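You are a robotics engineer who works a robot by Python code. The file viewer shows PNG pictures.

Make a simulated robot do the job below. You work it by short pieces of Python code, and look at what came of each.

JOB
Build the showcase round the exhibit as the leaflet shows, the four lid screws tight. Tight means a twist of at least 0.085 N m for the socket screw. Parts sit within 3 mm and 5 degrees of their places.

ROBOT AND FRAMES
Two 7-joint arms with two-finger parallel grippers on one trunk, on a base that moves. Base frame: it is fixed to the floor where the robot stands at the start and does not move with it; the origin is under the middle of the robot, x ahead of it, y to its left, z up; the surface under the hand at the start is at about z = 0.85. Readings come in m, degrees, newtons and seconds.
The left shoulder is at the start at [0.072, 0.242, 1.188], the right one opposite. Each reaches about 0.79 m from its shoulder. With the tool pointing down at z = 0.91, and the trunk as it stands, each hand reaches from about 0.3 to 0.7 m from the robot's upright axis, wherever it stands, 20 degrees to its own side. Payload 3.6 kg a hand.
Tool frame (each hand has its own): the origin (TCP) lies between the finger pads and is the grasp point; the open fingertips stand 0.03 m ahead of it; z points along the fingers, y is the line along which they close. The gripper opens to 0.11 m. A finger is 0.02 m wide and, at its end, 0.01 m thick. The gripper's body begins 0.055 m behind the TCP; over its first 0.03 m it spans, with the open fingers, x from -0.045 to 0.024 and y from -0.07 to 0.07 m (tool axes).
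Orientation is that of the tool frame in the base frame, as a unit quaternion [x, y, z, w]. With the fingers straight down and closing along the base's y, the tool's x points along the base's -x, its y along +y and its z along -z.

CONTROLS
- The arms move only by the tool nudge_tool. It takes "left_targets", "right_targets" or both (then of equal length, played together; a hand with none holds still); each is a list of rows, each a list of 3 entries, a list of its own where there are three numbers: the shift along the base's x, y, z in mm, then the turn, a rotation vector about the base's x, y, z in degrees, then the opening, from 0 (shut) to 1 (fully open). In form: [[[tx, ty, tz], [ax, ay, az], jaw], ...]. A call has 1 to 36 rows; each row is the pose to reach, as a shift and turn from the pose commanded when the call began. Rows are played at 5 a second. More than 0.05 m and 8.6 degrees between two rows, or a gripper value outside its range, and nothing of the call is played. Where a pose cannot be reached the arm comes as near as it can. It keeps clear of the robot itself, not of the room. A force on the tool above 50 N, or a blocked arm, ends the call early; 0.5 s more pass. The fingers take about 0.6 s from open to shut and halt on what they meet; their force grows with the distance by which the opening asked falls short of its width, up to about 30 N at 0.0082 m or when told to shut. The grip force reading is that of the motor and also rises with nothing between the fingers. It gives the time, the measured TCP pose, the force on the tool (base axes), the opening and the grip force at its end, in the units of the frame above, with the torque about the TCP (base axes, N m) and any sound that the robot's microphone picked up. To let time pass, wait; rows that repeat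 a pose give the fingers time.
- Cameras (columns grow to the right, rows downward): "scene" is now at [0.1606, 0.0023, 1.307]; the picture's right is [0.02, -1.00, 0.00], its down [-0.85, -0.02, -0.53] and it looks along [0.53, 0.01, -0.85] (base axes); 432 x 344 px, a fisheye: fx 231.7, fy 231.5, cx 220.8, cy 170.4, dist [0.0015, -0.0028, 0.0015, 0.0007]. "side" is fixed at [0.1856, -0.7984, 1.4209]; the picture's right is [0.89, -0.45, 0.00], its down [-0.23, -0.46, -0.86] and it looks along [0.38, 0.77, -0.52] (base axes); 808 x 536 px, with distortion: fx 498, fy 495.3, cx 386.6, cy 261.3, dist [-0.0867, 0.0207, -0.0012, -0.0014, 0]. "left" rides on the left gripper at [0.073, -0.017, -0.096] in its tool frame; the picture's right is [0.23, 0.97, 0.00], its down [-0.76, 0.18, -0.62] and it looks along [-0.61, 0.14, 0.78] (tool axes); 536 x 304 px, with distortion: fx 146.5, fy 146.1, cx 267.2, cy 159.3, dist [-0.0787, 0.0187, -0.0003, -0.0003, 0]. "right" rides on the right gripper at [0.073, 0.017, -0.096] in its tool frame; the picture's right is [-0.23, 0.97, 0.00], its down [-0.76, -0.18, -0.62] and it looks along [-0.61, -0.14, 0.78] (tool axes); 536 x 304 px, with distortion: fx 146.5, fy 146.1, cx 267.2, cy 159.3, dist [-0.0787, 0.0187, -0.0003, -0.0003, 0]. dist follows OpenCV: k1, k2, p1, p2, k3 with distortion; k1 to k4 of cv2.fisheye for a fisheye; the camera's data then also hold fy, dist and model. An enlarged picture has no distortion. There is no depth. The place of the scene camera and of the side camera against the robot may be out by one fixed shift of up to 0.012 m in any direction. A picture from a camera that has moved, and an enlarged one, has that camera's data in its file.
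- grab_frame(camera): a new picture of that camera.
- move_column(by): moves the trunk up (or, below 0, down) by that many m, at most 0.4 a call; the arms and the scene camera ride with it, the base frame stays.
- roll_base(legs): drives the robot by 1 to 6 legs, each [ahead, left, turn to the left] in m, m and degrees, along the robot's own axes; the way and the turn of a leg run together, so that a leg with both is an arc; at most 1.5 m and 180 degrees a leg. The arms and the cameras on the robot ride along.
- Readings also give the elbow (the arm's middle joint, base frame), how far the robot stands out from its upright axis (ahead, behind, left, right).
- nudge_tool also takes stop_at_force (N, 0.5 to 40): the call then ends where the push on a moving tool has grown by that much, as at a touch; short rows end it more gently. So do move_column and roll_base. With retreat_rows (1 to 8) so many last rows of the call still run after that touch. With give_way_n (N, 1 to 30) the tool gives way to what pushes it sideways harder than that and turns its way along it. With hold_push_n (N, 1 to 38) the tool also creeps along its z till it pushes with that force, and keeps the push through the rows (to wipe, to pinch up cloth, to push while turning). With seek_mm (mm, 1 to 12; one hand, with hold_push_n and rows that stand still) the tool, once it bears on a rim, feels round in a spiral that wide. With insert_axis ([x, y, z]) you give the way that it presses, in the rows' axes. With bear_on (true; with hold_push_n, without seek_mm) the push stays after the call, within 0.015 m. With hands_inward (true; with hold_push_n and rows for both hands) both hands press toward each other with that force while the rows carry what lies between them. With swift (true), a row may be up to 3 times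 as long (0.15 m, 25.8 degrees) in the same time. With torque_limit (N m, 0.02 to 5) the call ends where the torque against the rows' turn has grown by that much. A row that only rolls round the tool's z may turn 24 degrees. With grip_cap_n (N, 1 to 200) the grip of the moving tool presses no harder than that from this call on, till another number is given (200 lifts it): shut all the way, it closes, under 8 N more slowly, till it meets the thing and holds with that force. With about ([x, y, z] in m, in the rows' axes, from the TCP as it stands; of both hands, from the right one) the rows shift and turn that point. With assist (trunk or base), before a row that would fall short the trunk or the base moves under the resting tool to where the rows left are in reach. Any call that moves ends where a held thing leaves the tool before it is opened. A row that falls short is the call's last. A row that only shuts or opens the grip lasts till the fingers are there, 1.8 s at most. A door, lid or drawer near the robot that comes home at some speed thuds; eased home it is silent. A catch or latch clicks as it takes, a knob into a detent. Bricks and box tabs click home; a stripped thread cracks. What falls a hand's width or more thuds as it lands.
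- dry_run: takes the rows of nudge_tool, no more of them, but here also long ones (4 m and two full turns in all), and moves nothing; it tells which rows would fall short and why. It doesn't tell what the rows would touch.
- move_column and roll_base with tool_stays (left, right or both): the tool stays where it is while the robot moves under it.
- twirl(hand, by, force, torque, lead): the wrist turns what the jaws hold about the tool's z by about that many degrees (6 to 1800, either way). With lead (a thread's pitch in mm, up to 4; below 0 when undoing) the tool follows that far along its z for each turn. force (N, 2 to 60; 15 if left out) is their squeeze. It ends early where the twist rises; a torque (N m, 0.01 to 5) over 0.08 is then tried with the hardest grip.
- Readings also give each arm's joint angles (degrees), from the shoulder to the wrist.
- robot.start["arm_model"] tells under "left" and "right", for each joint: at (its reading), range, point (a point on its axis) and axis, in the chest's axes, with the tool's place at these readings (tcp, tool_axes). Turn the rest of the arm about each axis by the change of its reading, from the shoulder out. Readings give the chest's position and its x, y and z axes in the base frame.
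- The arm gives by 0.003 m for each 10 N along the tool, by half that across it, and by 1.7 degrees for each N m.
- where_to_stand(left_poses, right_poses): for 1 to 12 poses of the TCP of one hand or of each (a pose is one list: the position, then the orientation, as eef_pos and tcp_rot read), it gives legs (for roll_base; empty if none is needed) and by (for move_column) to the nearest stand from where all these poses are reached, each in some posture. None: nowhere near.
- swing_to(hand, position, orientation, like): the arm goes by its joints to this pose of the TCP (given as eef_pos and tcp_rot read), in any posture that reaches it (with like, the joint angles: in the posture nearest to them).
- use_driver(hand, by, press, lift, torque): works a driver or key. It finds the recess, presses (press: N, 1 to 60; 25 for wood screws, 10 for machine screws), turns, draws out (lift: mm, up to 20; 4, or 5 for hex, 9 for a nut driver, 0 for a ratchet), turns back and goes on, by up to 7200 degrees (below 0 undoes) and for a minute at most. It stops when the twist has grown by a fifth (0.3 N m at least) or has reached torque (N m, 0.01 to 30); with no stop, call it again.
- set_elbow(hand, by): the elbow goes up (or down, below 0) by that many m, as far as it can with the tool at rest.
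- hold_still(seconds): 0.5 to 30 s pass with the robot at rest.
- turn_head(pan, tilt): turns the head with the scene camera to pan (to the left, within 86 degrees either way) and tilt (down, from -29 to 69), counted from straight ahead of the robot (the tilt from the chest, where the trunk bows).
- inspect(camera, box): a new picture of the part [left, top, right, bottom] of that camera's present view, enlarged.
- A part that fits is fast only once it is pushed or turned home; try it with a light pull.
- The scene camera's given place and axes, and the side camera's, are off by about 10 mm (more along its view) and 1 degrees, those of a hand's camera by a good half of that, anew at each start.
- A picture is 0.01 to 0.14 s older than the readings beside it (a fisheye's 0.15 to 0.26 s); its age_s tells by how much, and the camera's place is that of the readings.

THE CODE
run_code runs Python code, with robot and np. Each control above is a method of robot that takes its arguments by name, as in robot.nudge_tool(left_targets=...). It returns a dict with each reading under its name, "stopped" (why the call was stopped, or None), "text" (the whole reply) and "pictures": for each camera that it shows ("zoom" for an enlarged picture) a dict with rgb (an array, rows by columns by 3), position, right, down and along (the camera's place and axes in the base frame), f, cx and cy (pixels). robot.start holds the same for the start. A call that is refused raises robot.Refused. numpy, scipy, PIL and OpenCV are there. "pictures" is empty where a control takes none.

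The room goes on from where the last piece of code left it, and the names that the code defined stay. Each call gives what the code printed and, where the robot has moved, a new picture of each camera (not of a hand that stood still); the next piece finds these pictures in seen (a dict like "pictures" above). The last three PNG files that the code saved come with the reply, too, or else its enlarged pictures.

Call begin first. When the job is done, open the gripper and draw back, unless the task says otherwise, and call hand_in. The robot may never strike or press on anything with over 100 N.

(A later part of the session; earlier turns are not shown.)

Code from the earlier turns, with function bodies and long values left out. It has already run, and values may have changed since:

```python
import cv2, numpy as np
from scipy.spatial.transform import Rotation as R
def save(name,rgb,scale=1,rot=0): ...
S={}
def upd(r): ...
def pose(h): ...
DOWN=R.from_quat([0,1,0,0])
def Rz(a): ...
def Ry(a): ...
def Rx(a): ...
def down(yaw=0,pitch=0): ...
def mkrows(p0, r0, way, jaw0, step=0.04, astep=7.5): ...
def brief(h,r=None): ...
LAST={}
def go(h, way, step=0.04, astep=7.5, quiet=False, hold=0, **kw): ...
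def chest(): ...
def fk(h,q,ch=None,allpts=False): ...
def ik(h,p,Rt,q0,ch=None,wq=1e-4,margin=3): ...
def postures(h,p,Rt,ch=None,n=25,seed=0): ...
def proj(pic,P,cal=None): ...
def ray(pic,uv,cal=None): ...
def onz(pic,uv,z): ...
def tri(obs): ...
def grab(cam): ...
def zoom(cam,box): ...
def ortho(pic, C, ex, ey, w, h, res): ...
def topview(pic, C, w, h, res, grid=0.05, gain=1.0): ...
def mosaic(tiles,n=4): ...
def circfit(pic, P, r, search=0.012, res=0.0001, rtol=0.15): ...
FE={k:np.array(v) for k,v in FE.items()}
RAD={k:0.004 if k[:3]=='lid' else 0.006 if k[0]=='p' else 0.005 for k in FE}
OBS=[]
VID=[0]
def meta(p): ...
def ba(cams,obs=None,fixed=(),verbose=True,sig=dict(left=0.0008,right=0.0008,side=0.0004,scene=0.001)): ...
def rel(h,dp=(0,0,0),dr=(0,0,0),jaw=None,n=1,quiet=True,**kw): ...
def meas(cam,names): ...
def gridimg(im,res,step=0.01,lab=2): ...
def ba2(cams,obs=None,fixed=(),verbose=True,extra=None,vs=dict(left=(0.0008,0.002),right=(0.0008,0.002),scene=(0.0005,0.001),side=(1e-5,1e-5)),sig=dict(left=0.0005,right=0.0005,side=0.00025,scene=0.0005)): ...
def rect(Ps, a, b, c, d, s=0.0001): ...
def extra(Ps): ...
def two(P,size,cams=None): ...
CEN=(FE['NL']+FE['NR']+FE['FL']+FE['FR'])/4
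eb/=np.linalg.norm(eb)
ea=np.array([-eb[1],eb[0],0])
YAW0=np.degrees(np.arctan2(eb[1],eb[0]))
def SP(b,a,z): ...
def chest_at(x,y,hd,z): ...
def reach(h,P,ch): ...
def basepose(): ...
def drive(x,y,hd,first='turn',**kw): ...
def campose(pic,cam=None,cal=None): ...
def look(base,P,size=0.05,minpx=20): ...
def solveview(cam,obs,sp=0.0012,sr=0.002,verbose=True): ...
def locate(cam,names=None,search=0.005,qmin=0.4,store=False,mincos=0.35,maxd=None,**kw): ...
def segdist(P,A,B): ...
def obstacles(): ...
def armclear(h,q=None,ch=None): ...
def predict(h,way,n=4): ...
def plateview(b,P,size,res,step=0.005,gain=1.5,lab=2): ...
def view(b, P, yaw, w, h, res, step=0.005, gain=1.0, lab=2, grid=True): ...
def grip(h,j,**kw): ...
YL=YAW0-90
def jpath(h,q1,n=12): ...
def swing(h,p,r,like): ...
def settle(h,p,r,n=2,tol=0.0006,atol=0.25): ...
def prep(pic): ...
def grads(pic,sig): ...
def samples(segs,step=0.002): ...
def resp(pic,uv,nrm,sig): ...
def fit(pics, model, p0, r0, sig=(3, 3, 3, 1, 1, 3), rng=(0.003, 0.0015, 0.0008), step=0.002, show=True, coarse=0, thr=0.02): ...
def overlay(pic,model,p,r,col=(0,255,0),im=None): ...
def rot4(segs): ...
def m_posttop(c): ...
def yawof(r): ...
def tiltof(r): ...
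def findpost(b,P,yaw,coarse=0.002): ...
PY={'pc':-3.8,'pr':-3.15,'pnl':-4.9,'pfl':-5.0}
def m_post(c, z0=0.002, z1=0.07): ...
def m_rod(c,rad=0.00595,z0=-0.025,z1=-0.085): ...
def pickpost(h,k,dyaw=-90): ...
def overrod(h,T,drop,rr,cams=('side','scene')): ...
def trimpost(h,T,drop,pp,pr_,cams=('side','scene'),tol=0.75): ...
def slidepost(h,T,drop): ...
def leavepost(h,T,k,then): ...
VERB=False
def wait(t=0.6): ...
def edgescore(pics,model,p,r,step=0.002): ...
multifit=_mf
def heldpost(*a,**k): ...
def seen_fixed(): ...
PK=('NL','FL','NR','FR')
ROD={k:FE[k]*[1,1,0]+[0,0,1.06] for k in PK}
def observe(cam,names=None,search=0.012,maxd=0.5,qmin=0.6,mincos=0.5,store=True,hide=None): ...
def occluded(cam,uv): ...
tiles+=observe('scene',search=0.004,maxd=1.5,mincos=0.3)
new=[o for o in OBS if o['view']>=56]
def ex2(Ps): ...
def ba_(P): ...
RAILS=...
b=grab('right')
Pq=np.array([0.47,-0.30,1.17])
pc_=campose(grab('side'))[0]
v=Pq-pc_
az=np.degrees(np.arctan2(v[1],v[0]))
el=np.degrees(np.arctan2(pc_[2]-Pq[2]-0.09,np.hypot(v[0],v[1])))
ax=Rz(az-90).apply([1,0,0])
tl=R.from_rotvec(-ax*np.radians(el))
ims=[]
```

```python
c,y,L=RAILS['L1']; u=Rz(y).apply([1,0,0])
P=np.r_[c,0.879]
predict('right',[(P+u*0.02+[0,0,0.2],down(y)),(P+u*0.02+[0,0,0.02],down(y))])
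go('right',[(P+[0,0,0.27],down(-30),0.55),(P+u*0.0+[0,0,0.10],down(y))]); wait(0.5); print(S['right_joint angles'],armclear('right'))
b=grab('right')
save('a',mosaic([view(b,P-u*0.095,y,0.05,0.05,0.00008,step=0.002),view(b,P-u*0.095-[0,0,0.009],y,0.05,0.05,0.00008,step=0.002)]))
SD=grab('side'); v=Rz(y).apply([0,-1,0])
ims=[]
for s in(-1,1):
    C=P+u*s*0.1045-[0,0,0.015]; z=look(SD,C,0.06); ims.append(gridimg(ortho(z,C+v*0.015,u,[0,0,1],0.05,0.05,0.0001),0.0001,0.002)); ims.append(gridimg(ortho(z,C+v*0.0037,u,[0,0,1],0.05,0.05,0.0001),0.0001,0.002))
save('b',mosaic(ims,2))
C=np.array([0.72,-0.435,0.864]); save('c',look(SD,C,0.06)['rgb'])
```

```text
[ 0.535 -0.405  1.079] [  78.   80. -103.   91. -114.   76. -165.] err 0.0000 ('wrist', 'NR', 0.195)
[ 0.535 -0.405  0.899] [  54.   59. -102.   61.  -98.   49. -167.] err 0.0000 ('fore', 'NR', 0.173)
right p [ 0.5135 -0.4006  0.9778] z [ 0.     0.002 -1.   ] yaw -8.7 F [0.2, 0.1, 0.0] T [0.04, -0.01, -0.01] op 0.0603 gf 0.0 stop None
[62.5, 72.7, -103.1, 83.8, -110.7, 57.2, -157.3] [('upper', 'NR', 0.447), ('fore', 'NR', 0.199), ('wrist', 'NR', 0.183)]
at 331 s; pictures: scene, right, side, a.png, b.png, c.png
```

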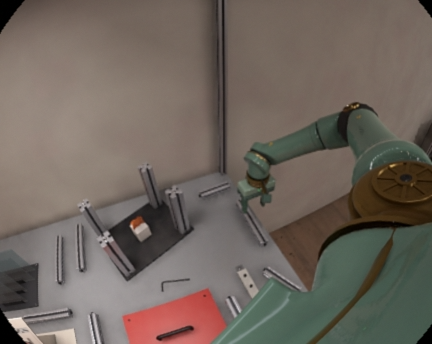

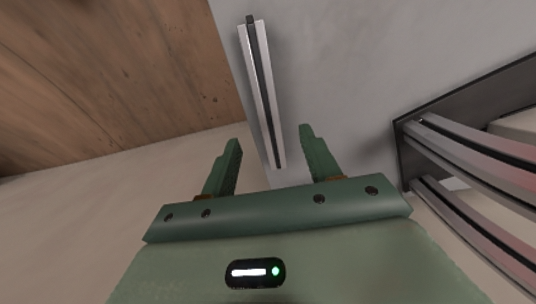

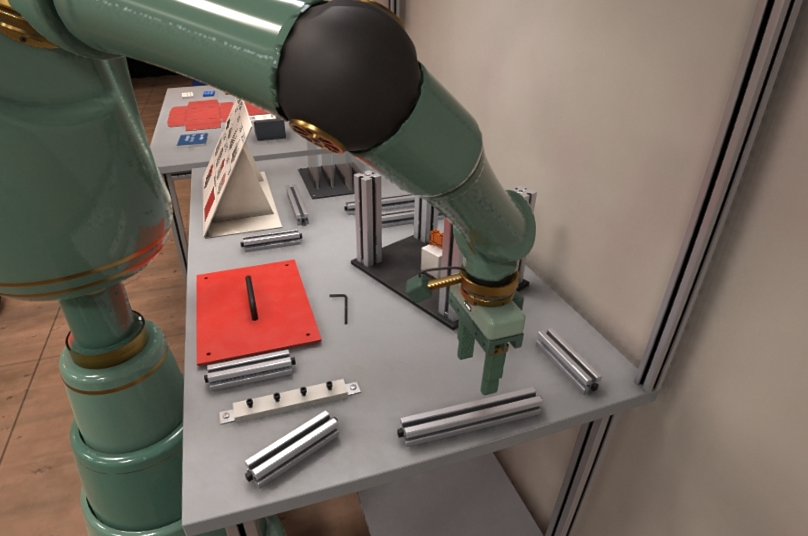

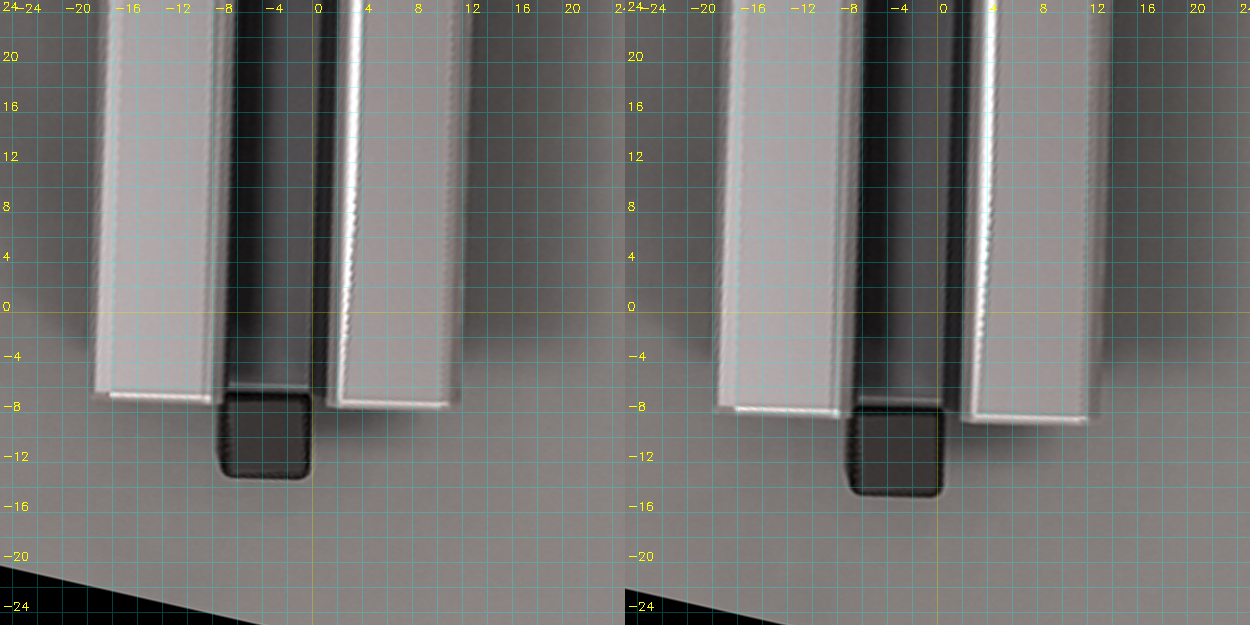

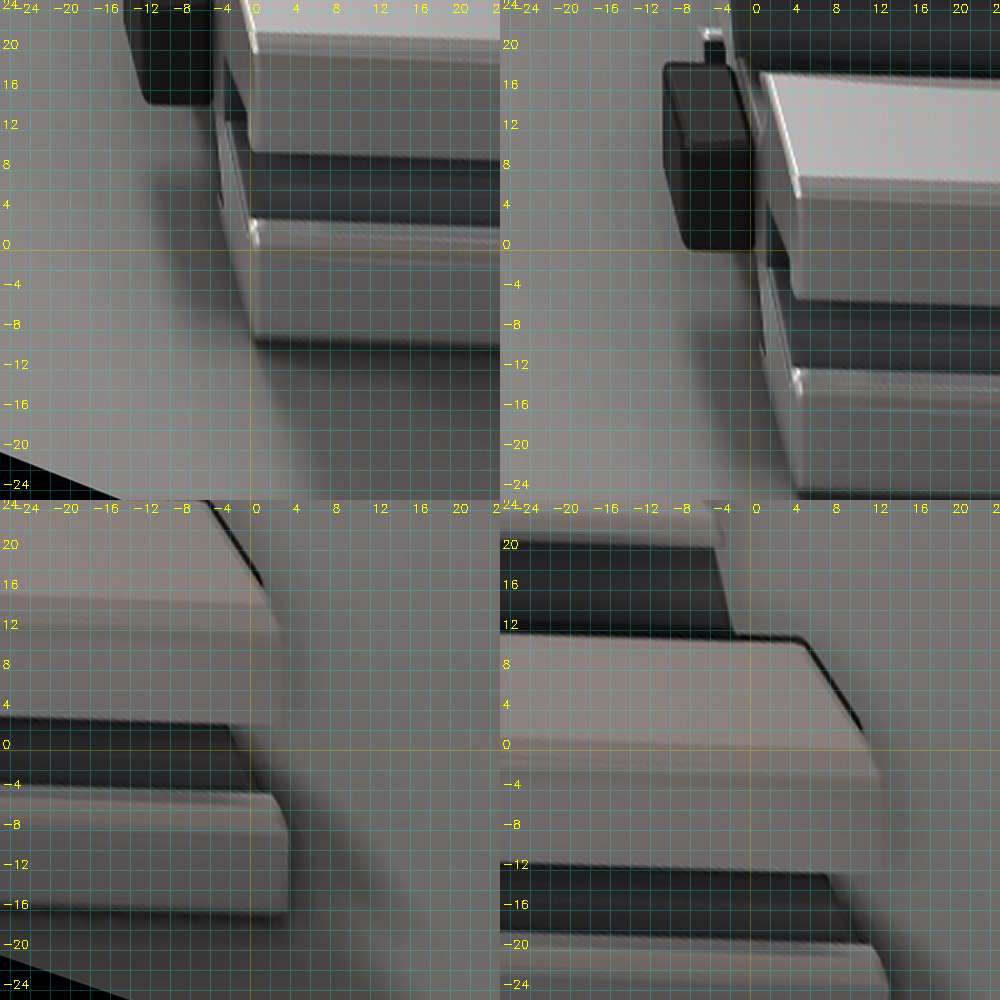

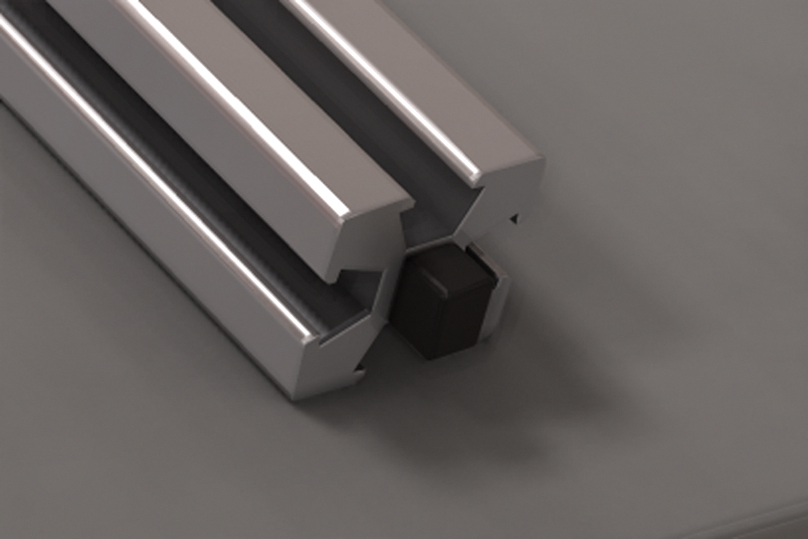

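```python
def boxhit(W,c,boxes):
    hid=np.zeros(len(W),bool)
    for (bp,br,hs) in boxes:
        A=br.inv().apply(W-bp); B=br.inv().apply(c-bp); D=B-A; D=np.where(np.abs(D)<1e-9,1e-9,D)
        t1=(-np.array(hs)-A)/D; t2=(np.array(hs)-A)/D; lo=np.minimum(t1,t2).max(1); hi=np.maximum(t1,t2).min(1)
        hid|=(lo<hi)&(hi>0)&(lo<1)
    return hid
def gripboxes(h):
    p,q=pose(h); o=S[h+'_opening']/2
    B=[([0,s*(o+0.007),-0.0125],[0.013,0.009,0.045]) for s in(1,-1)]+[([0,0,-0.079],[0.026,0.058,0.026]),([-0.035,0,-0.075],[0.012,0.018,0.02]),([0,0,-0.17],[0.04,0.04,0.07])]
    return [(p+q.apply(c),q,hs) for c,hs in B]
def postboxes(g=0.0205): return [(FE['t'+k]-[0,0,0.1],Rz(YAW0),[g,g,0.1]) for k in PK]
def sethide(pic,boxes):
    c=campose(pic)[0]; pic['hide']=lambda W,c=c,boxes=boxes:boxhit(W,c,boxes); return pic
def m_rail(L,ends=(1,-1),xr=None):
    H=L/2; a=0.0149; ch=0.001
    def model(c):
        segs=[]; x0,x1=xr or(-H+0.002,H-0.002)
        V=np.array([[sy*(a-u),sz*(a-w)] for sy in(1,-1) for sz in(1,-1) for u,w in((ch,0),(0,ch))])
        d=-c[1:]/np.linalg.norm(c[1:]); t=np.array([-d[1],d[0]]); ang=((V-c[1:])@t)/((V-c[1:])@d)
        for i in(ang.argmin(),ang.argmax()): segs.append((np.r_[x0,V[i]],np.r_[x1,V[i]]))
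        for k in range(4):
            r=Rx(90*k); cl=r.inv().apply(c)
            if cl[2]>a+0.35*abs(cl[1]):
                for s in(1,-1):
                    if s*cl[1]>-0.004: segs.append((r.apply([x0,s*0.0043,a-0.0006]),r.apply([x1,s*0.0043,a-0.0006])))
                    for e in ends:
                        for _ in range(3): segs.append((r.apply([e*H,s*0.006,a]),r.apply([e*H,s*0.0135,a])))
        for e in ends:
            lo,hi=np.array([H,-0.0037,-0.0054]),np.array([H+0.007,0.0037,0.0054]); cc=c*[e,1,1]
            vis=lambda ax,s:(cc[ax]>hi[ax]) if s>0 else (cc[ax]<lo[ax])
            for ax in range(3):
                u,w=[i for i in range(3) if i!=ax]
                for su in(1,-1):
                    for sw in(1,-1):
                        if vis(u,su)==vis(w,sw) or (u==0 and su<0): continue
                        A=np.zeros(3);B=np.zeros(3); A[ax]=lo[ax]+0.001; B[ax]=hi[ax]-0.001
                        for X in(A,B): X[u]=hi[u] if su>0 else lo[u]; X[w]=hi[w] if sw>0 else lo[w]
                        M=(A+B)/2*[e,1,1]
                        if not boxhit(M[None],c,[(np.zeros(3),Rz(0),[H,a,a])])[0]:
                            for _ in range(3): segs.append((A*[e,1,1],B*[e,1,1]))
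        return segs
    return model
def railpics(bs,p,r,L,boxes,size=0.085):
    pics=[]
    for b in bs:
        for e in(1,-1):
            P=p+r.apply([e*(L/2-0.02),0,0]); c,Rc=campose(b); uv=proj(b,P); H,W=b['rgb'].shape[:2]
            if (P-c)@Rc[:,2]<0.2*np.linalg.norm(P-c) or not(0<uv[0]<W and 0<uv[1]<H): continue
            pics.append(sethide(look(b,P,size),boxes))
    return pics
SD=grab('side'); b=grab('right'); SC=locate('scene',verbose=True)
p0=np.array([0.5165,-0.4025,0.864]); r0=Rz(-10.9)
pics=railpics([SD,SC],p0,r0,0.208,gripboxes('right'))
res={}
for e in(1,-1):
    p,r=fit(pics,m_rail(0.208,ends=(e,)),p0,r0,sig=(3,3,0.5,0.01,0.01,2),coarse=0.003,rng=(0.0015,0.001,0.0007)); res[e]=p; print(e,np.round(p*1000,2),yawof(r),edgescore(pics,m_rail(0.208),p,r))
print('L',0.208+(res[1]-res[-1])@r.apply([1,0,0]))
save('a',mosaic([overlay(z,m_rail(0.208),p,r) for z in pics],2))
```

```text
scene view shift [-2.23  0.72  0.93] turn [0.08 0.11 0.02] ['lid1 0.16', 'lid2 0.37', 'tNL 0.15', 'tFL 0.20', 'tNR 0.17', 'tFR 0.20']
1 [ 518.25 -401.52  863.75] -10.52523226860955 [0.93, 0.78, 0.8, 0.8]
-1 [ 517.15 -401.31  863.75] -10.526667065838286 [0.83, 0.88, 0.8, 0.79]
L 0.20911825106050527
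at 331 s; pictures: a.png
```

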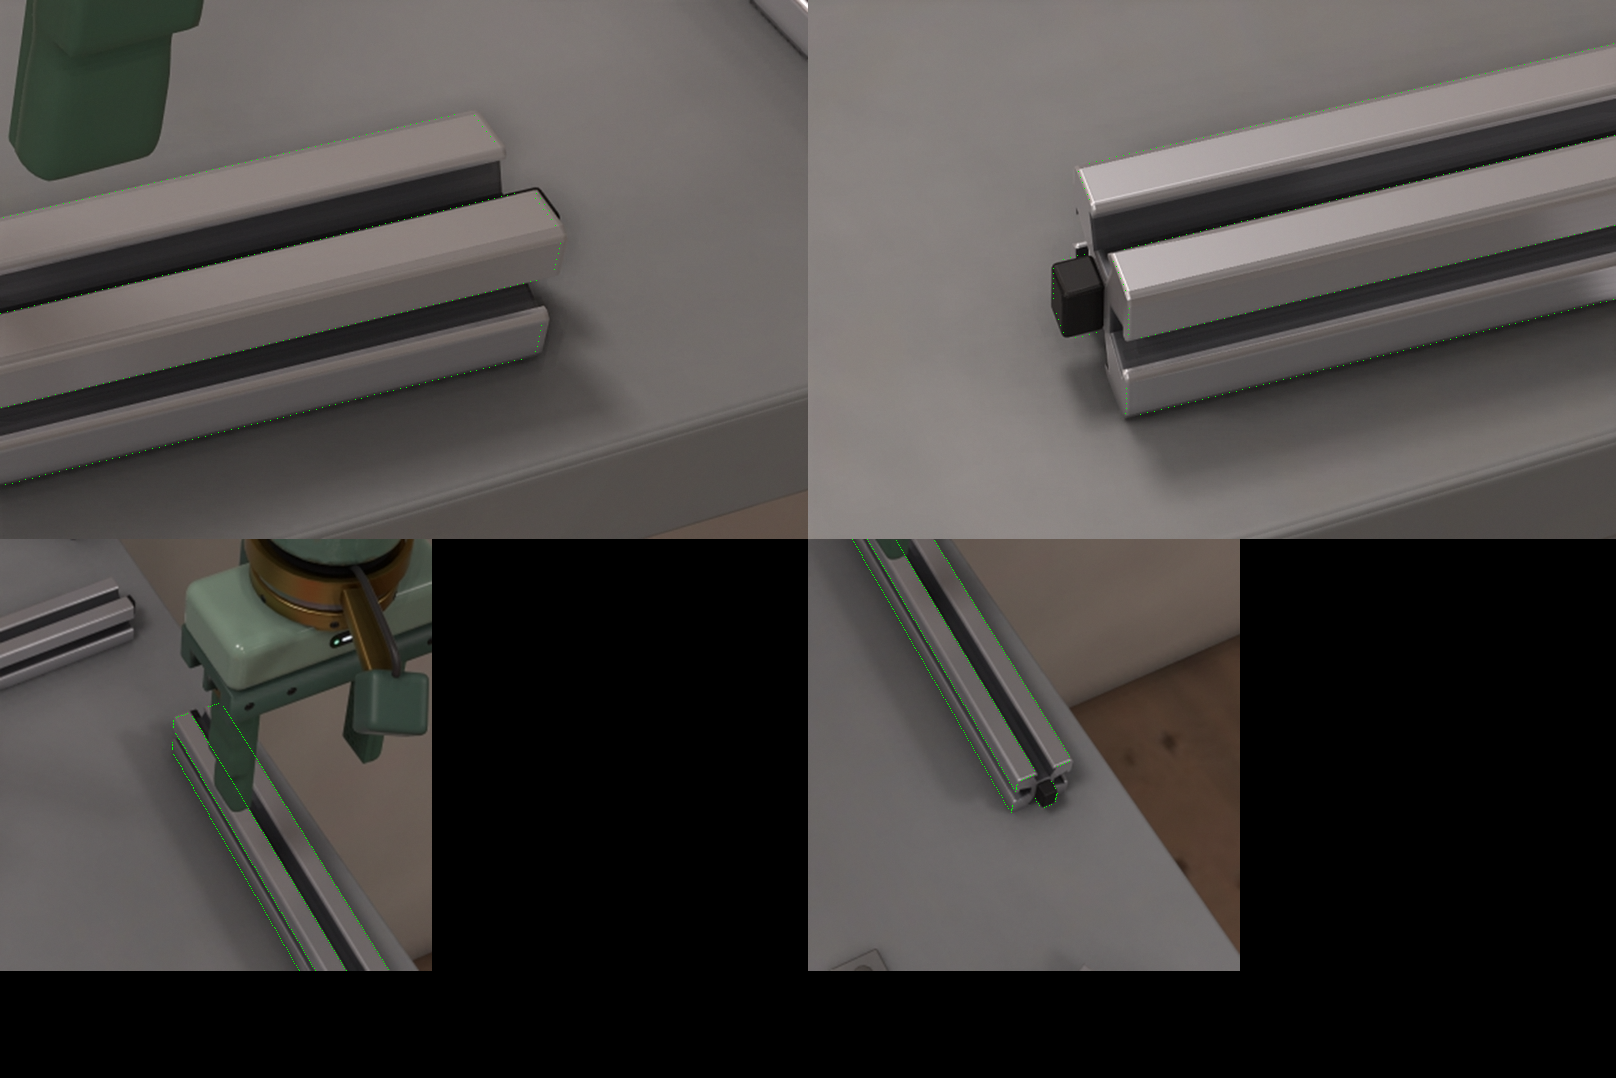

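```python
def findrail(bs,p0,yaw,L,h='right',coarse=0.004,sig=(3,3,0.5,0.01,0.01,2)):
    r0=Rz(yaw); pics=railpics(bs,np.array(p0),r0,L,gripboxes(h)+postboxes())
    p,r=fit(pics,m_rail(L),p0,r0,sig=sig,coarse=coarse,rng=(0.003,0.0015,0.001,0.0007)); print('rail',np.round(p*1000,1),round(yawof(r),2),edgescore(pics,m_rail(L),p,r)); return p,yawof(r)
def griprail(h,p,tyaw,off,zt=0.884,jaw=0.5):
    rr=down(tyaw); P=np.array([p[0],p[1],zt])-rr.apply([off,0,0])
    go(h,[(P+[0,0,0.045],rr,jaw)],step=0.025,quiet=True); go(h,[(P,rr)],step=0.01,stop_at_force=6,quiet=True)
    if S['stopped']: raise Exception('touch')
    settle(h,P,rr,n=1,tol=0.0018,atol=0.5); brief(h); print(S[h+'_joint angles'],armclear(h)); grip(h,0)
    go(h,[(P+[0,0,0.03],rr)],step=0.01)
    return P,rr
pL=np.array([0.5177,-0.4014,0.864])
P,rr=griprail('right',pL,-10.5,0.02)
HOLD=dict(L=0.209,off=np.array([0.02,0,0.020]))
go('right',[(P+[0,0,0.26],rr)],step=0.03); print(S['right_joint angles'])
```

```text
right p [ 0.5375 -0.4047  0.884 ] z [ 0.002 -0.002 -1.   ] yaw -10.7 F [0.6, 0.8, -0.2] T [0.0, -0.01, -0.01] op 0.0548 gf 0.2 stop None
[52.8, 55.9, -104.0, 55.9, -93.7, 46.6, -167.4] [('upper', 'NR', 0.354), ('fore', 'NR', 0.171), ('wrist', 'NR', 0.176)]
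right p [ 0.5371 -0.4049  0.8841] z [-0.002 -0.004 -1.   ] yaw -10.3 F [0.8, -0.3, -0.2] T [0.03, 0.13, 0.02] op 0.0298 gf 30.3 stop None
right p [ 0.5366 -0.4063  0.9135] z [ 0.002  0.004 -1.   ] yaw -10.8 F [0.1, -0.1, -1.0] T [-0.02, -0.04, -0.03] op 0.0299 gf 30.0 stop None
right p [ 0.5399 -0.4042  1.145 ] z [ 0.     0.002 -1.   ] yaw -10.4 F [0.3, 0.9, -2.6] T [-0.01, -0.03, -0.04] op 0.0299 gf 29.7 stop None
[85.3, 83.3, -99.1, 95.4, -118.4, 89.8, -168.8]
at 338 s; pictures: scene, right, side
```

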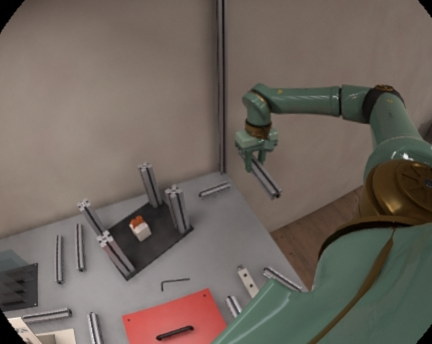

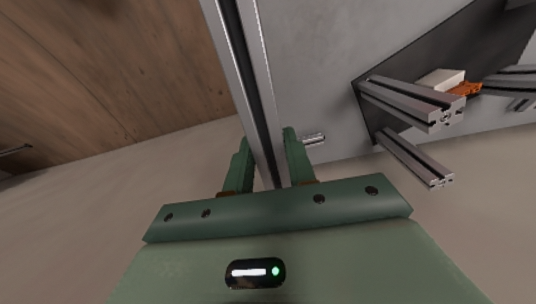

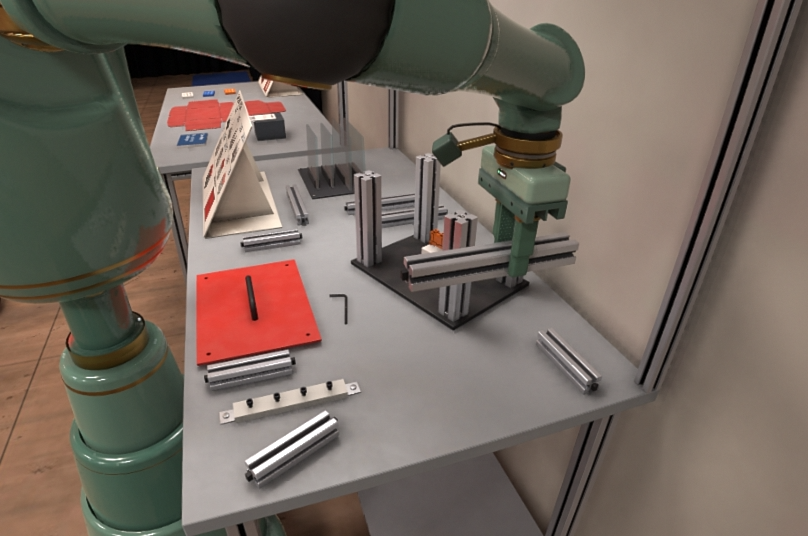

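```python
go('right',[([0.55,-0.37,1.22],down(-100))]); print(S['right_joint angles'])
drive(0.064,0.04,50); r=upd(robot.move_column(by=-0.07)); upd(robot.turn_head(pan=-54,tilt=38)); brief('right'); print(S['chest position'],S['right_joint angles'],S['left_eef_pos'])
def slot(side):
    A,B={'far':('FL','FR'),'near':('NL','NR'),'left':('NL','FL'),'right':('FR','NR')}[side]
    a,b=FE['t'+A],FE['t'+B]; d=b-a; return (a+b)/2,float(np.degrees(np.arctan2(d[1],d[0])))   # the hand camera points to A
M,ty=slot('far'); print(M,ty)
def tcpfor(M,ty,zc): rr=down(ty); return np.array([M[0],M[1],zc])-rr.apply(HOLD['off']),rr
predict('right',[tcpfor(M,ty,1.12),tcpfor(M,ty,1.0),tcpfor(M,ty,0.876)])
```

```text
right p [ 0.5497 -0.3697  1.2193] z [ 0.002  0.004 -1.   ] yaw -100.0 F [-0.2, -0.2, -2.4] T [-0.03, 0.02, -0.03] op 0.0299 gf 29.9 stop None
[87.3, 81.1, -88.5, 98.4, -124.4, 106.3, -81.6]
base [0.0608, 0.0357, 49.9] None
right p [0.6843 0.0214 1.1493] z [-0.002  0.004 -1.   ] yaw -64.8 F [0.6, -0.1, -2.5] T [-0.05, 0.0, -0.01] op 0.0299 gf 30.4 stop None
[0.0721, 0.05, 1.3572] [66.0, 81.8, -63.8, 100.3, -129.1, 110.5, -83.4] [0.0773, 0.6123, 1.2601]
[ 0.76617142 -0.01290179  1.06099018] -76.28088368841829
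[ 0.771 -0.032  1.14 ] [  67.   79.  -64.   77. -130.  109.  -92.] err 0.0000 ('wrist', 'FR', 0.143)
[ 0.771 -0.032  1.02 ] [  54.   74.  -67.   70. -120.   87.  -84.] err 0.0000 ('wrist', 'FR', 0.053)
[ 0.771 -0.032  0.896] [  44.   59.  -66.   48. -115.   72.  -89.] err 0.0000 ('fore', 'FR', 0.03)
at 347 s; pictures: scene, right, left, side
```

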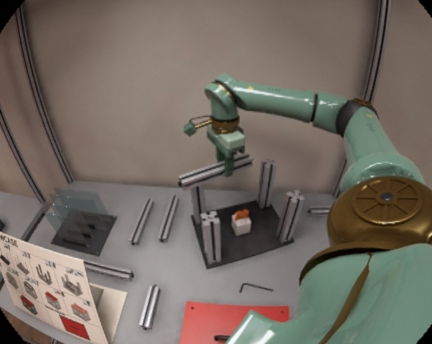

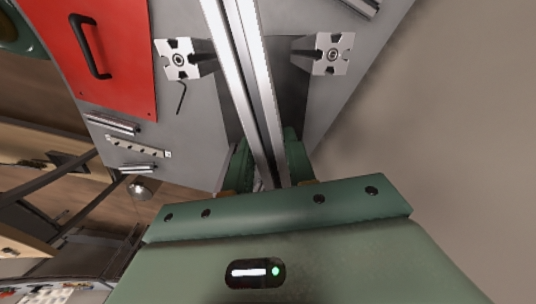

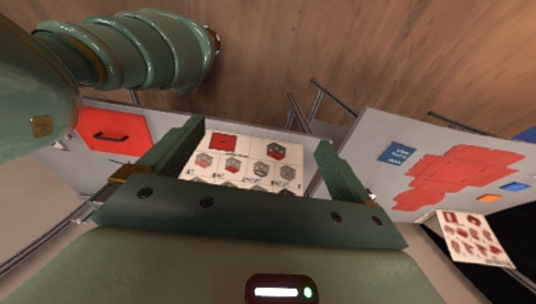

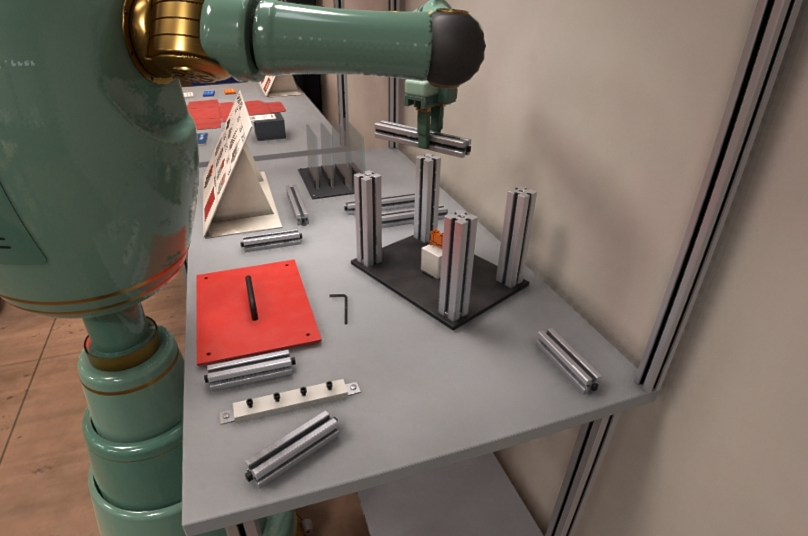

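```python
go('right',[tcpfor(M,ty,1.12)]); upd(robot.set_elbow(hand='right',by=0.07)); print(S['right_joint angles'],S['right_elbow'])
go('right',[tcpfor(M,ty,1.086)],step=0.015); 
def heldrail(M,ty,h='right',cams=('side','scene'),first=False,size=0.085):
    wait(0.5); L=HOLD['L']; p,q=pose(h); p0=p+q.apply(HOLD['off']); r0=q*DOWN.inv()*HOLD.get('rot',Rz(0))
    bs=[grab(c) if c=='side' else locate(c,qmin=0.45,sr=0.004,sp=0.002,verbose=VERB,mincos=0.3) for c in cams]
    pics=railpics(bs,p0,r0,L,gripboxes(h)+postboxes(),size); mdl=m_rail(L)
    st=[r0.apply(np.array(d)/1000) for d in[(0,0,0),(1.5,0,0),(-1.5,0,0),(0,1.5,0),(0,-1.5,0),(0,0,1.5),(0,0,-1.5)]]
    pr,rr=multifit(pics,mdl,p0,r0,st,sig=(3,3,3,0.3,0.5,0.5),rng=(0.002,0.001,0.0007),thr=0.015)
    F=Rz(ty); e=F.inv().apply(pr-M)*1000; ea_=np.degrees((F.inv()*rr).as_rotvec())
    print('along %.2f across %.2f z %.1f | roll %.2f pitch %.2f yaw %.2f | vs read'%(e[0],e[1],pr[2]*1000,*ea_),np.round(r0.inv().apply(pr-p0)*1000,1),LAST['fitq'])
    LAST['pics']=pics
    return pr,rr
VERB=True
pr,rr=heldrail(M,ty); save('a',mosaic(LAST['ims'],2))
```

```text
right p [ 0.7712 -0.0331  1.1402] z [ 0.002  0.003 -1.   ] yaw -76.4 F [0.1, -0.6, -2.6] T [-0.06, 0.01, 0.0] op 0.0299 gf 30.3 stop None
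[82.1, 79.5, -86.5, 76.3, -121.3, 100.6, -87.8] [0.5561, -0.2242, 1.3623]
right p [ 0.7701 -0.0324  1.105 ] z [ 0.001  0.002 -1.   ] yaw -76.4 F [-0.3, 0.1, -2.1] T [-0.06, -0.06, -0.01] op 0.0298 gf 29.3 stop None
scene view shift [0.63 0.33 0.72] turn [ 0.06  0.07 -0.03] ['lid1 0.11', 'lid2 0.13', 'tNL 0.07', 'tFL 0.15', 'tNR 0.19']
along -2.77 across 0.85 z 1085.5 | roll -0.11 pitch -0.16 yaw 0.05 | vs read [-2.8  1.6  0. ] [0.89, 0.89, 0.9, 0.92]
at 351 s; pictures: scene, right, side, a.png
```

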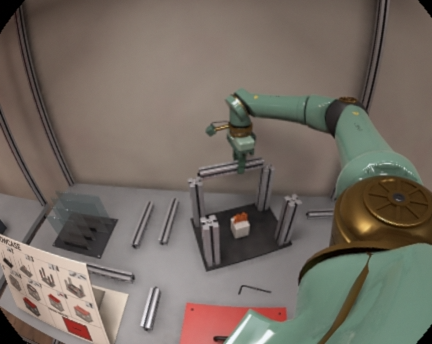

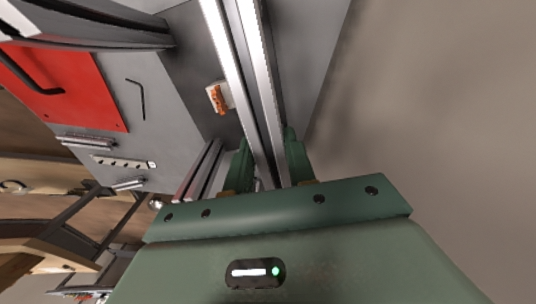

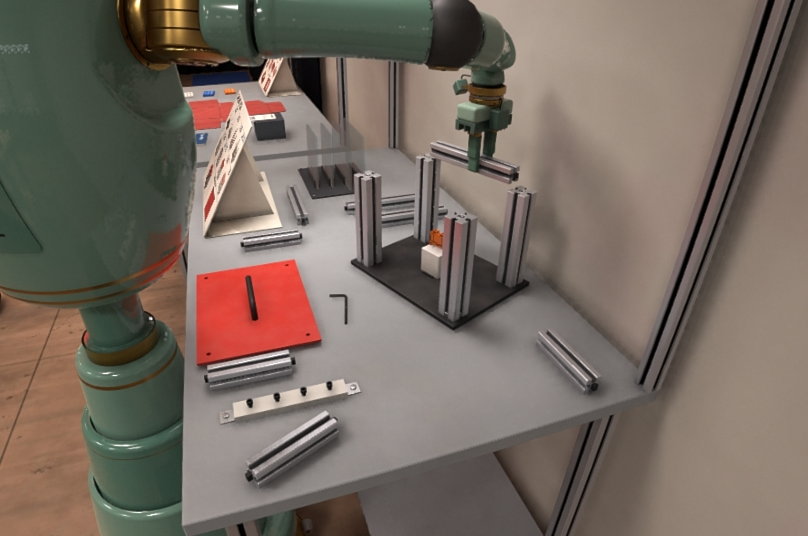

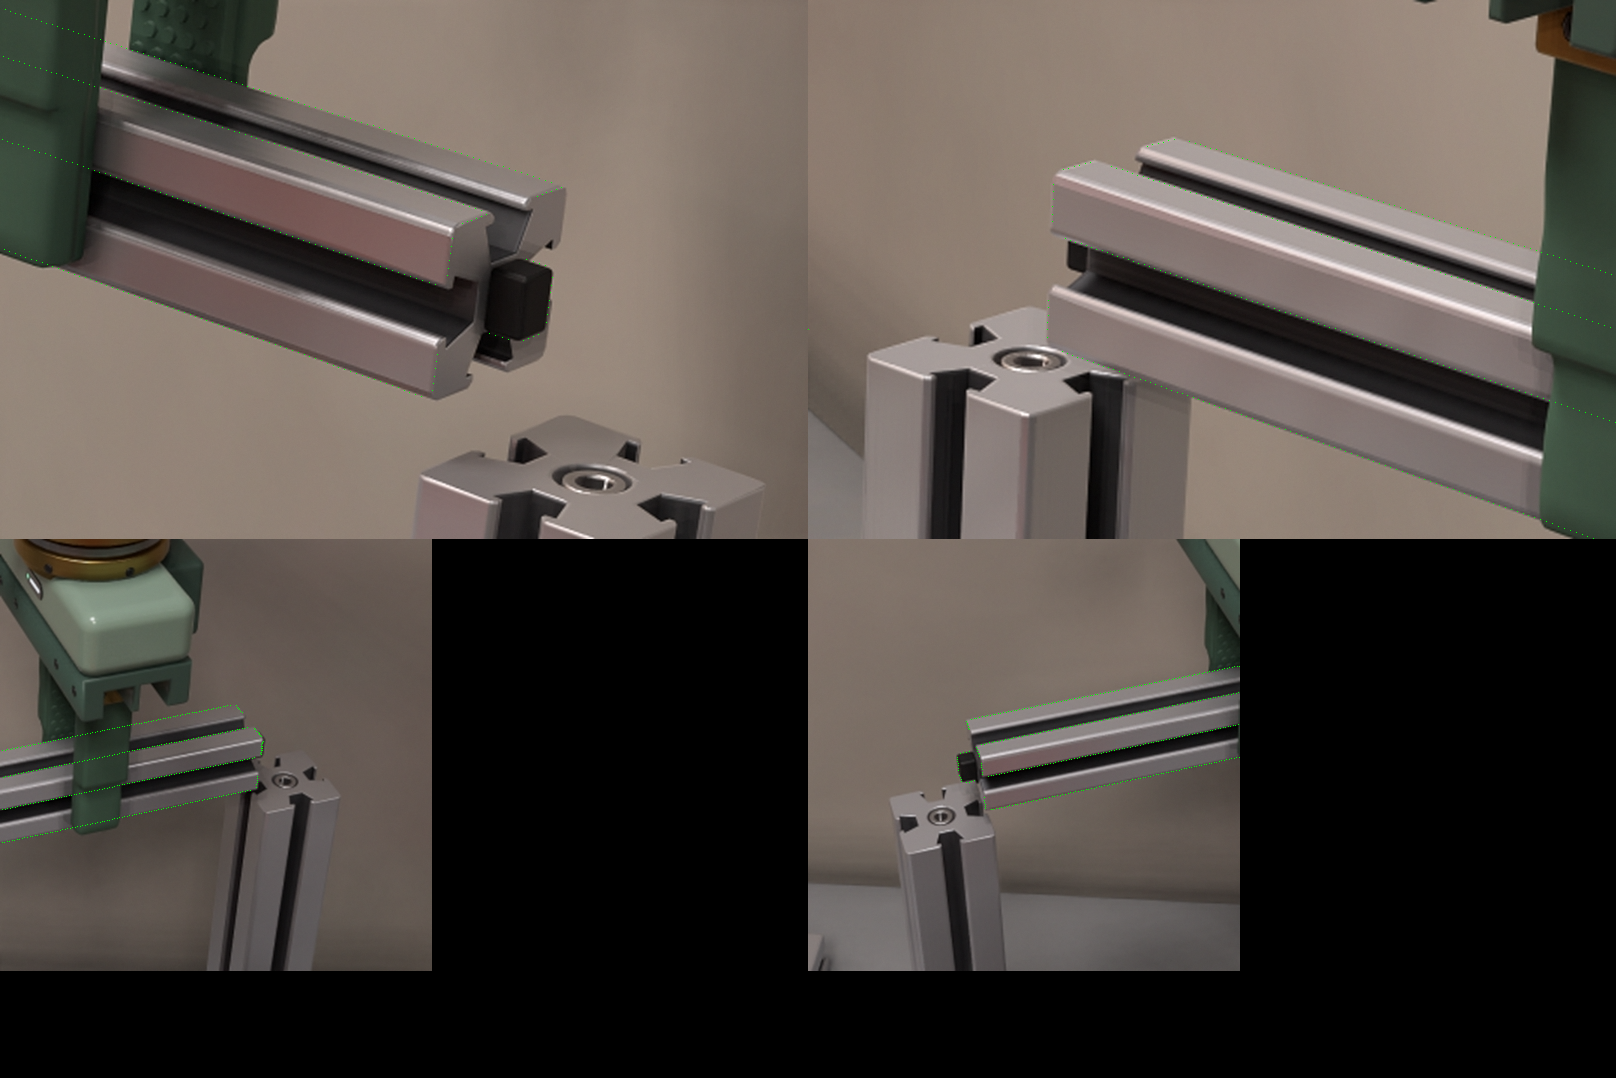

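```python
def m_postside(c,z0=-0.05,z1=-0.004): return [s for s in m_post(c,z0,z1) if abs(s[0][2]-s[1][2])>0.01]
def fitposts(bs,keys):
    out=[]
    for k in keys:
        P=FE['t'+k]; bx=[b for b,kk in zip(postboxes(),PK) if kk!=k]+gripboxes('right')
        pics=[sethide(look(b,P-[0,0,0.025],0.08),bx) for b in bs]
        p,r=fit(pics,m_postside,P,Rz(YAW0),sig=(2,2,0.001,0.001,0.001,0.2),rng=(0.001,0.0007),thr=0.015,show=False); out.append(p); print(k,ba_(p),ba_(P),edgescore(pics,m_postside,p,r))
    return out
fitposts([grab('side'),locate('scene',qmin=0.45,sr=0.004,sp=0.002,mincos=0.3)],PK)
def trimrail(M,ty,pr,rr,zc,h='right',n=2,da=0.0,pitch=0.0):
    F=Rz(ty); tgt=np.array([M[0],M[1],zc])+F.apply([da,0,0]); dr=np.degrees((F*Ry(pitch)*rr.inv()).as_rotvec())
    p,q=pose(h); ab=q.apply(HOLD['off'])
    if np.linalg.norm(dr)<0.2: dr=dr*0
    d=(tgt-pr)-(R.from_rotvec(np.radians(dr)).apply(ab)-ab)
    rel(h,d*1000,dr,n=n)
VERB=False
trimrail(M,ty,pr,rr,1.079); pr,rr=heldrail(M,ty); save('a',mosaic(LAST['ims'],2))
```

```text
scene view shift [0.66 0.35 0.72] turn [ 0.06  0.07 -0.03] ['lid1 0.10', 'lid2 0.13', 'tNL 0.08', 'tFL 0.14', 'tNR 0.18']
NL [ -85.16  124.91 1060.98] [ -84.78  124.77 1060.98] [0.98, 1.0]
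FL [  84.29  124.67 1060.99] [  84.62  124.71 1060.99] [0.81, 0.77]
NR [ -84.86 -125.41 1061.01] [ -84.84 -125.15 1061.01] [0.96, 0.76]
FR [  84.74 -124.6  1060.99] [  84.66 -124.6  1060.99] [0.78, 0.74]
along 0.26 across 0.47 z 1078.9 | roll -0.23 pitch -0.14 yaw 0.05 | vs read [-3.3  0.7  0.8] [0.89, 0.88, 0.91, 0.92]
at 353 s; pictures: scene, right, side, a.png
```

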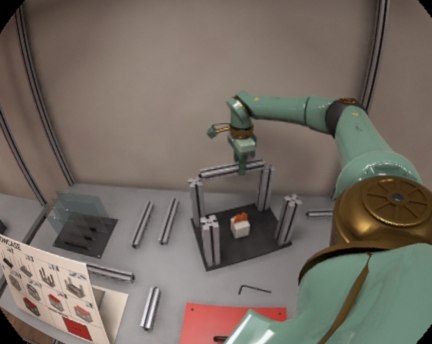

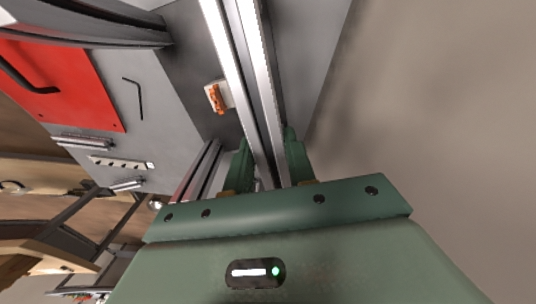

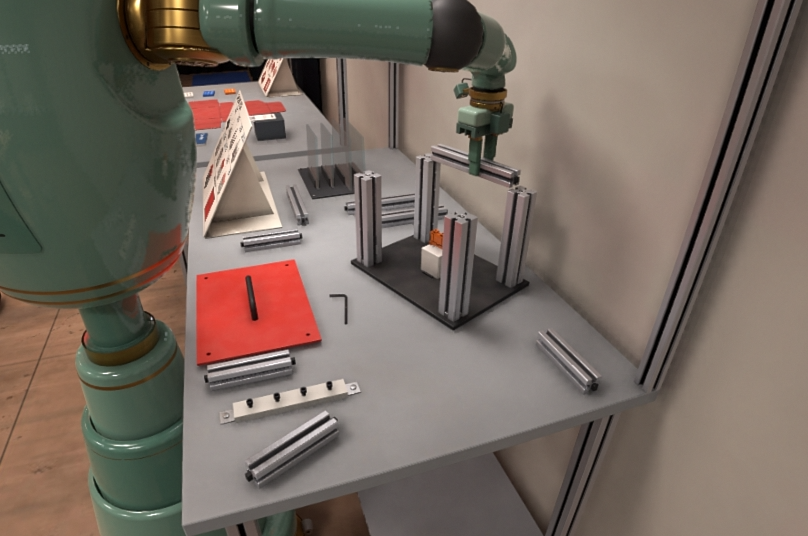

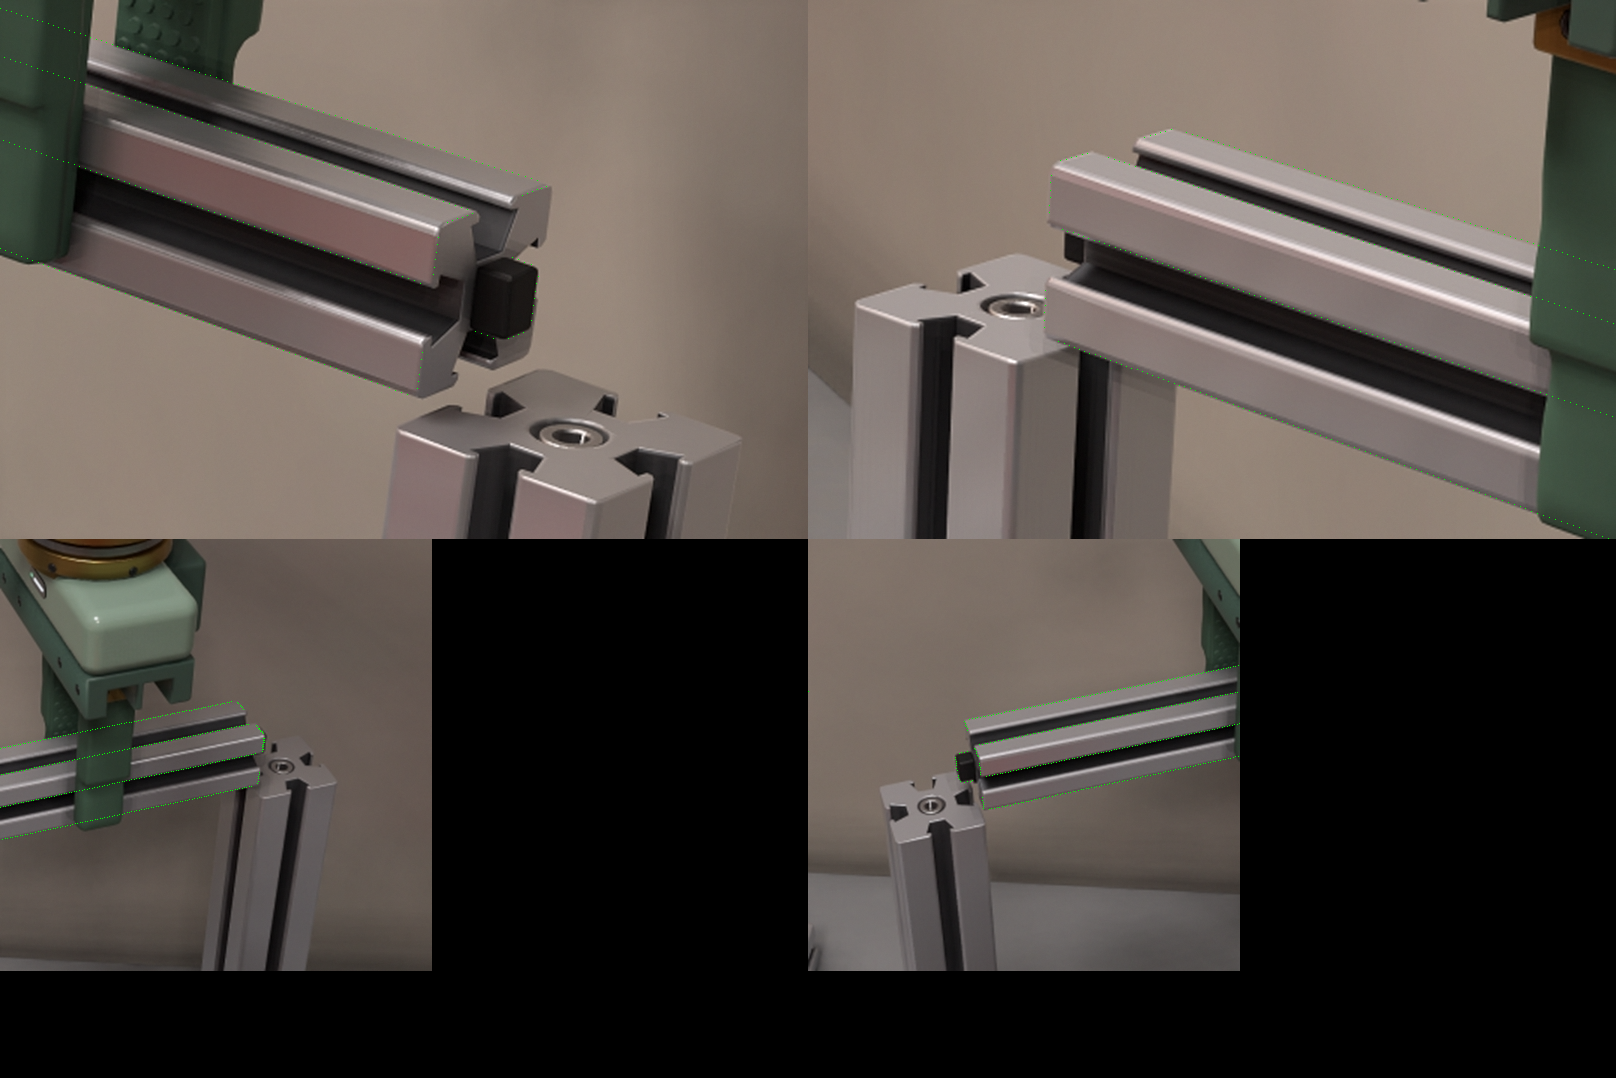

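```python
HOLD['off']=np.array([0.023,0,0.020])
trimrail(M,ty,pr,rr,1.083,da=-0.0018,pitch=2); pr,rr=heldrail(M,ty)
ux=Rz(ty).apply([1,0,0]); uy=Rz(ty).apply([0,1,0])
e=Rz(ty).inv().apply(pr-M)*1000
rel('right',ux*(-1.5-e[0])-uy*e[1]+[0,0,(1.0747-pr[2])*1000],n=8,stop_at_force=2.5,quiet=False); pr,rr=heldrail(M,ty); save('a',mosaic(LAST['ims'][:2],2))
```

```text
along -2.49 across -0.41 z 1083.0 | roll -0.16 pitch 1.78 yaw 0.02 | vs read [0.2 0.8 0. ] [0.9, 0.89, 0.85, 0.91]
right p [ 0.7698 -0.0343  1.094 ] z [-0.003  0.035 -0.999] yaw -76.4 F [0.4, 0.0, -1.9] T [-0.07, 0.01, 0.02] op 0.0298 gf 29.9 stop None
along -1.07 across -0.62 z 1074.5 | roll -0.22 pitch 1.80 yaw 0.02 | vs read [ 1.1  0.8 -0.3] [0.93, 0.88, 0.82, 0.91]
at 356 s; pictures: scene, right, side, a.png
```

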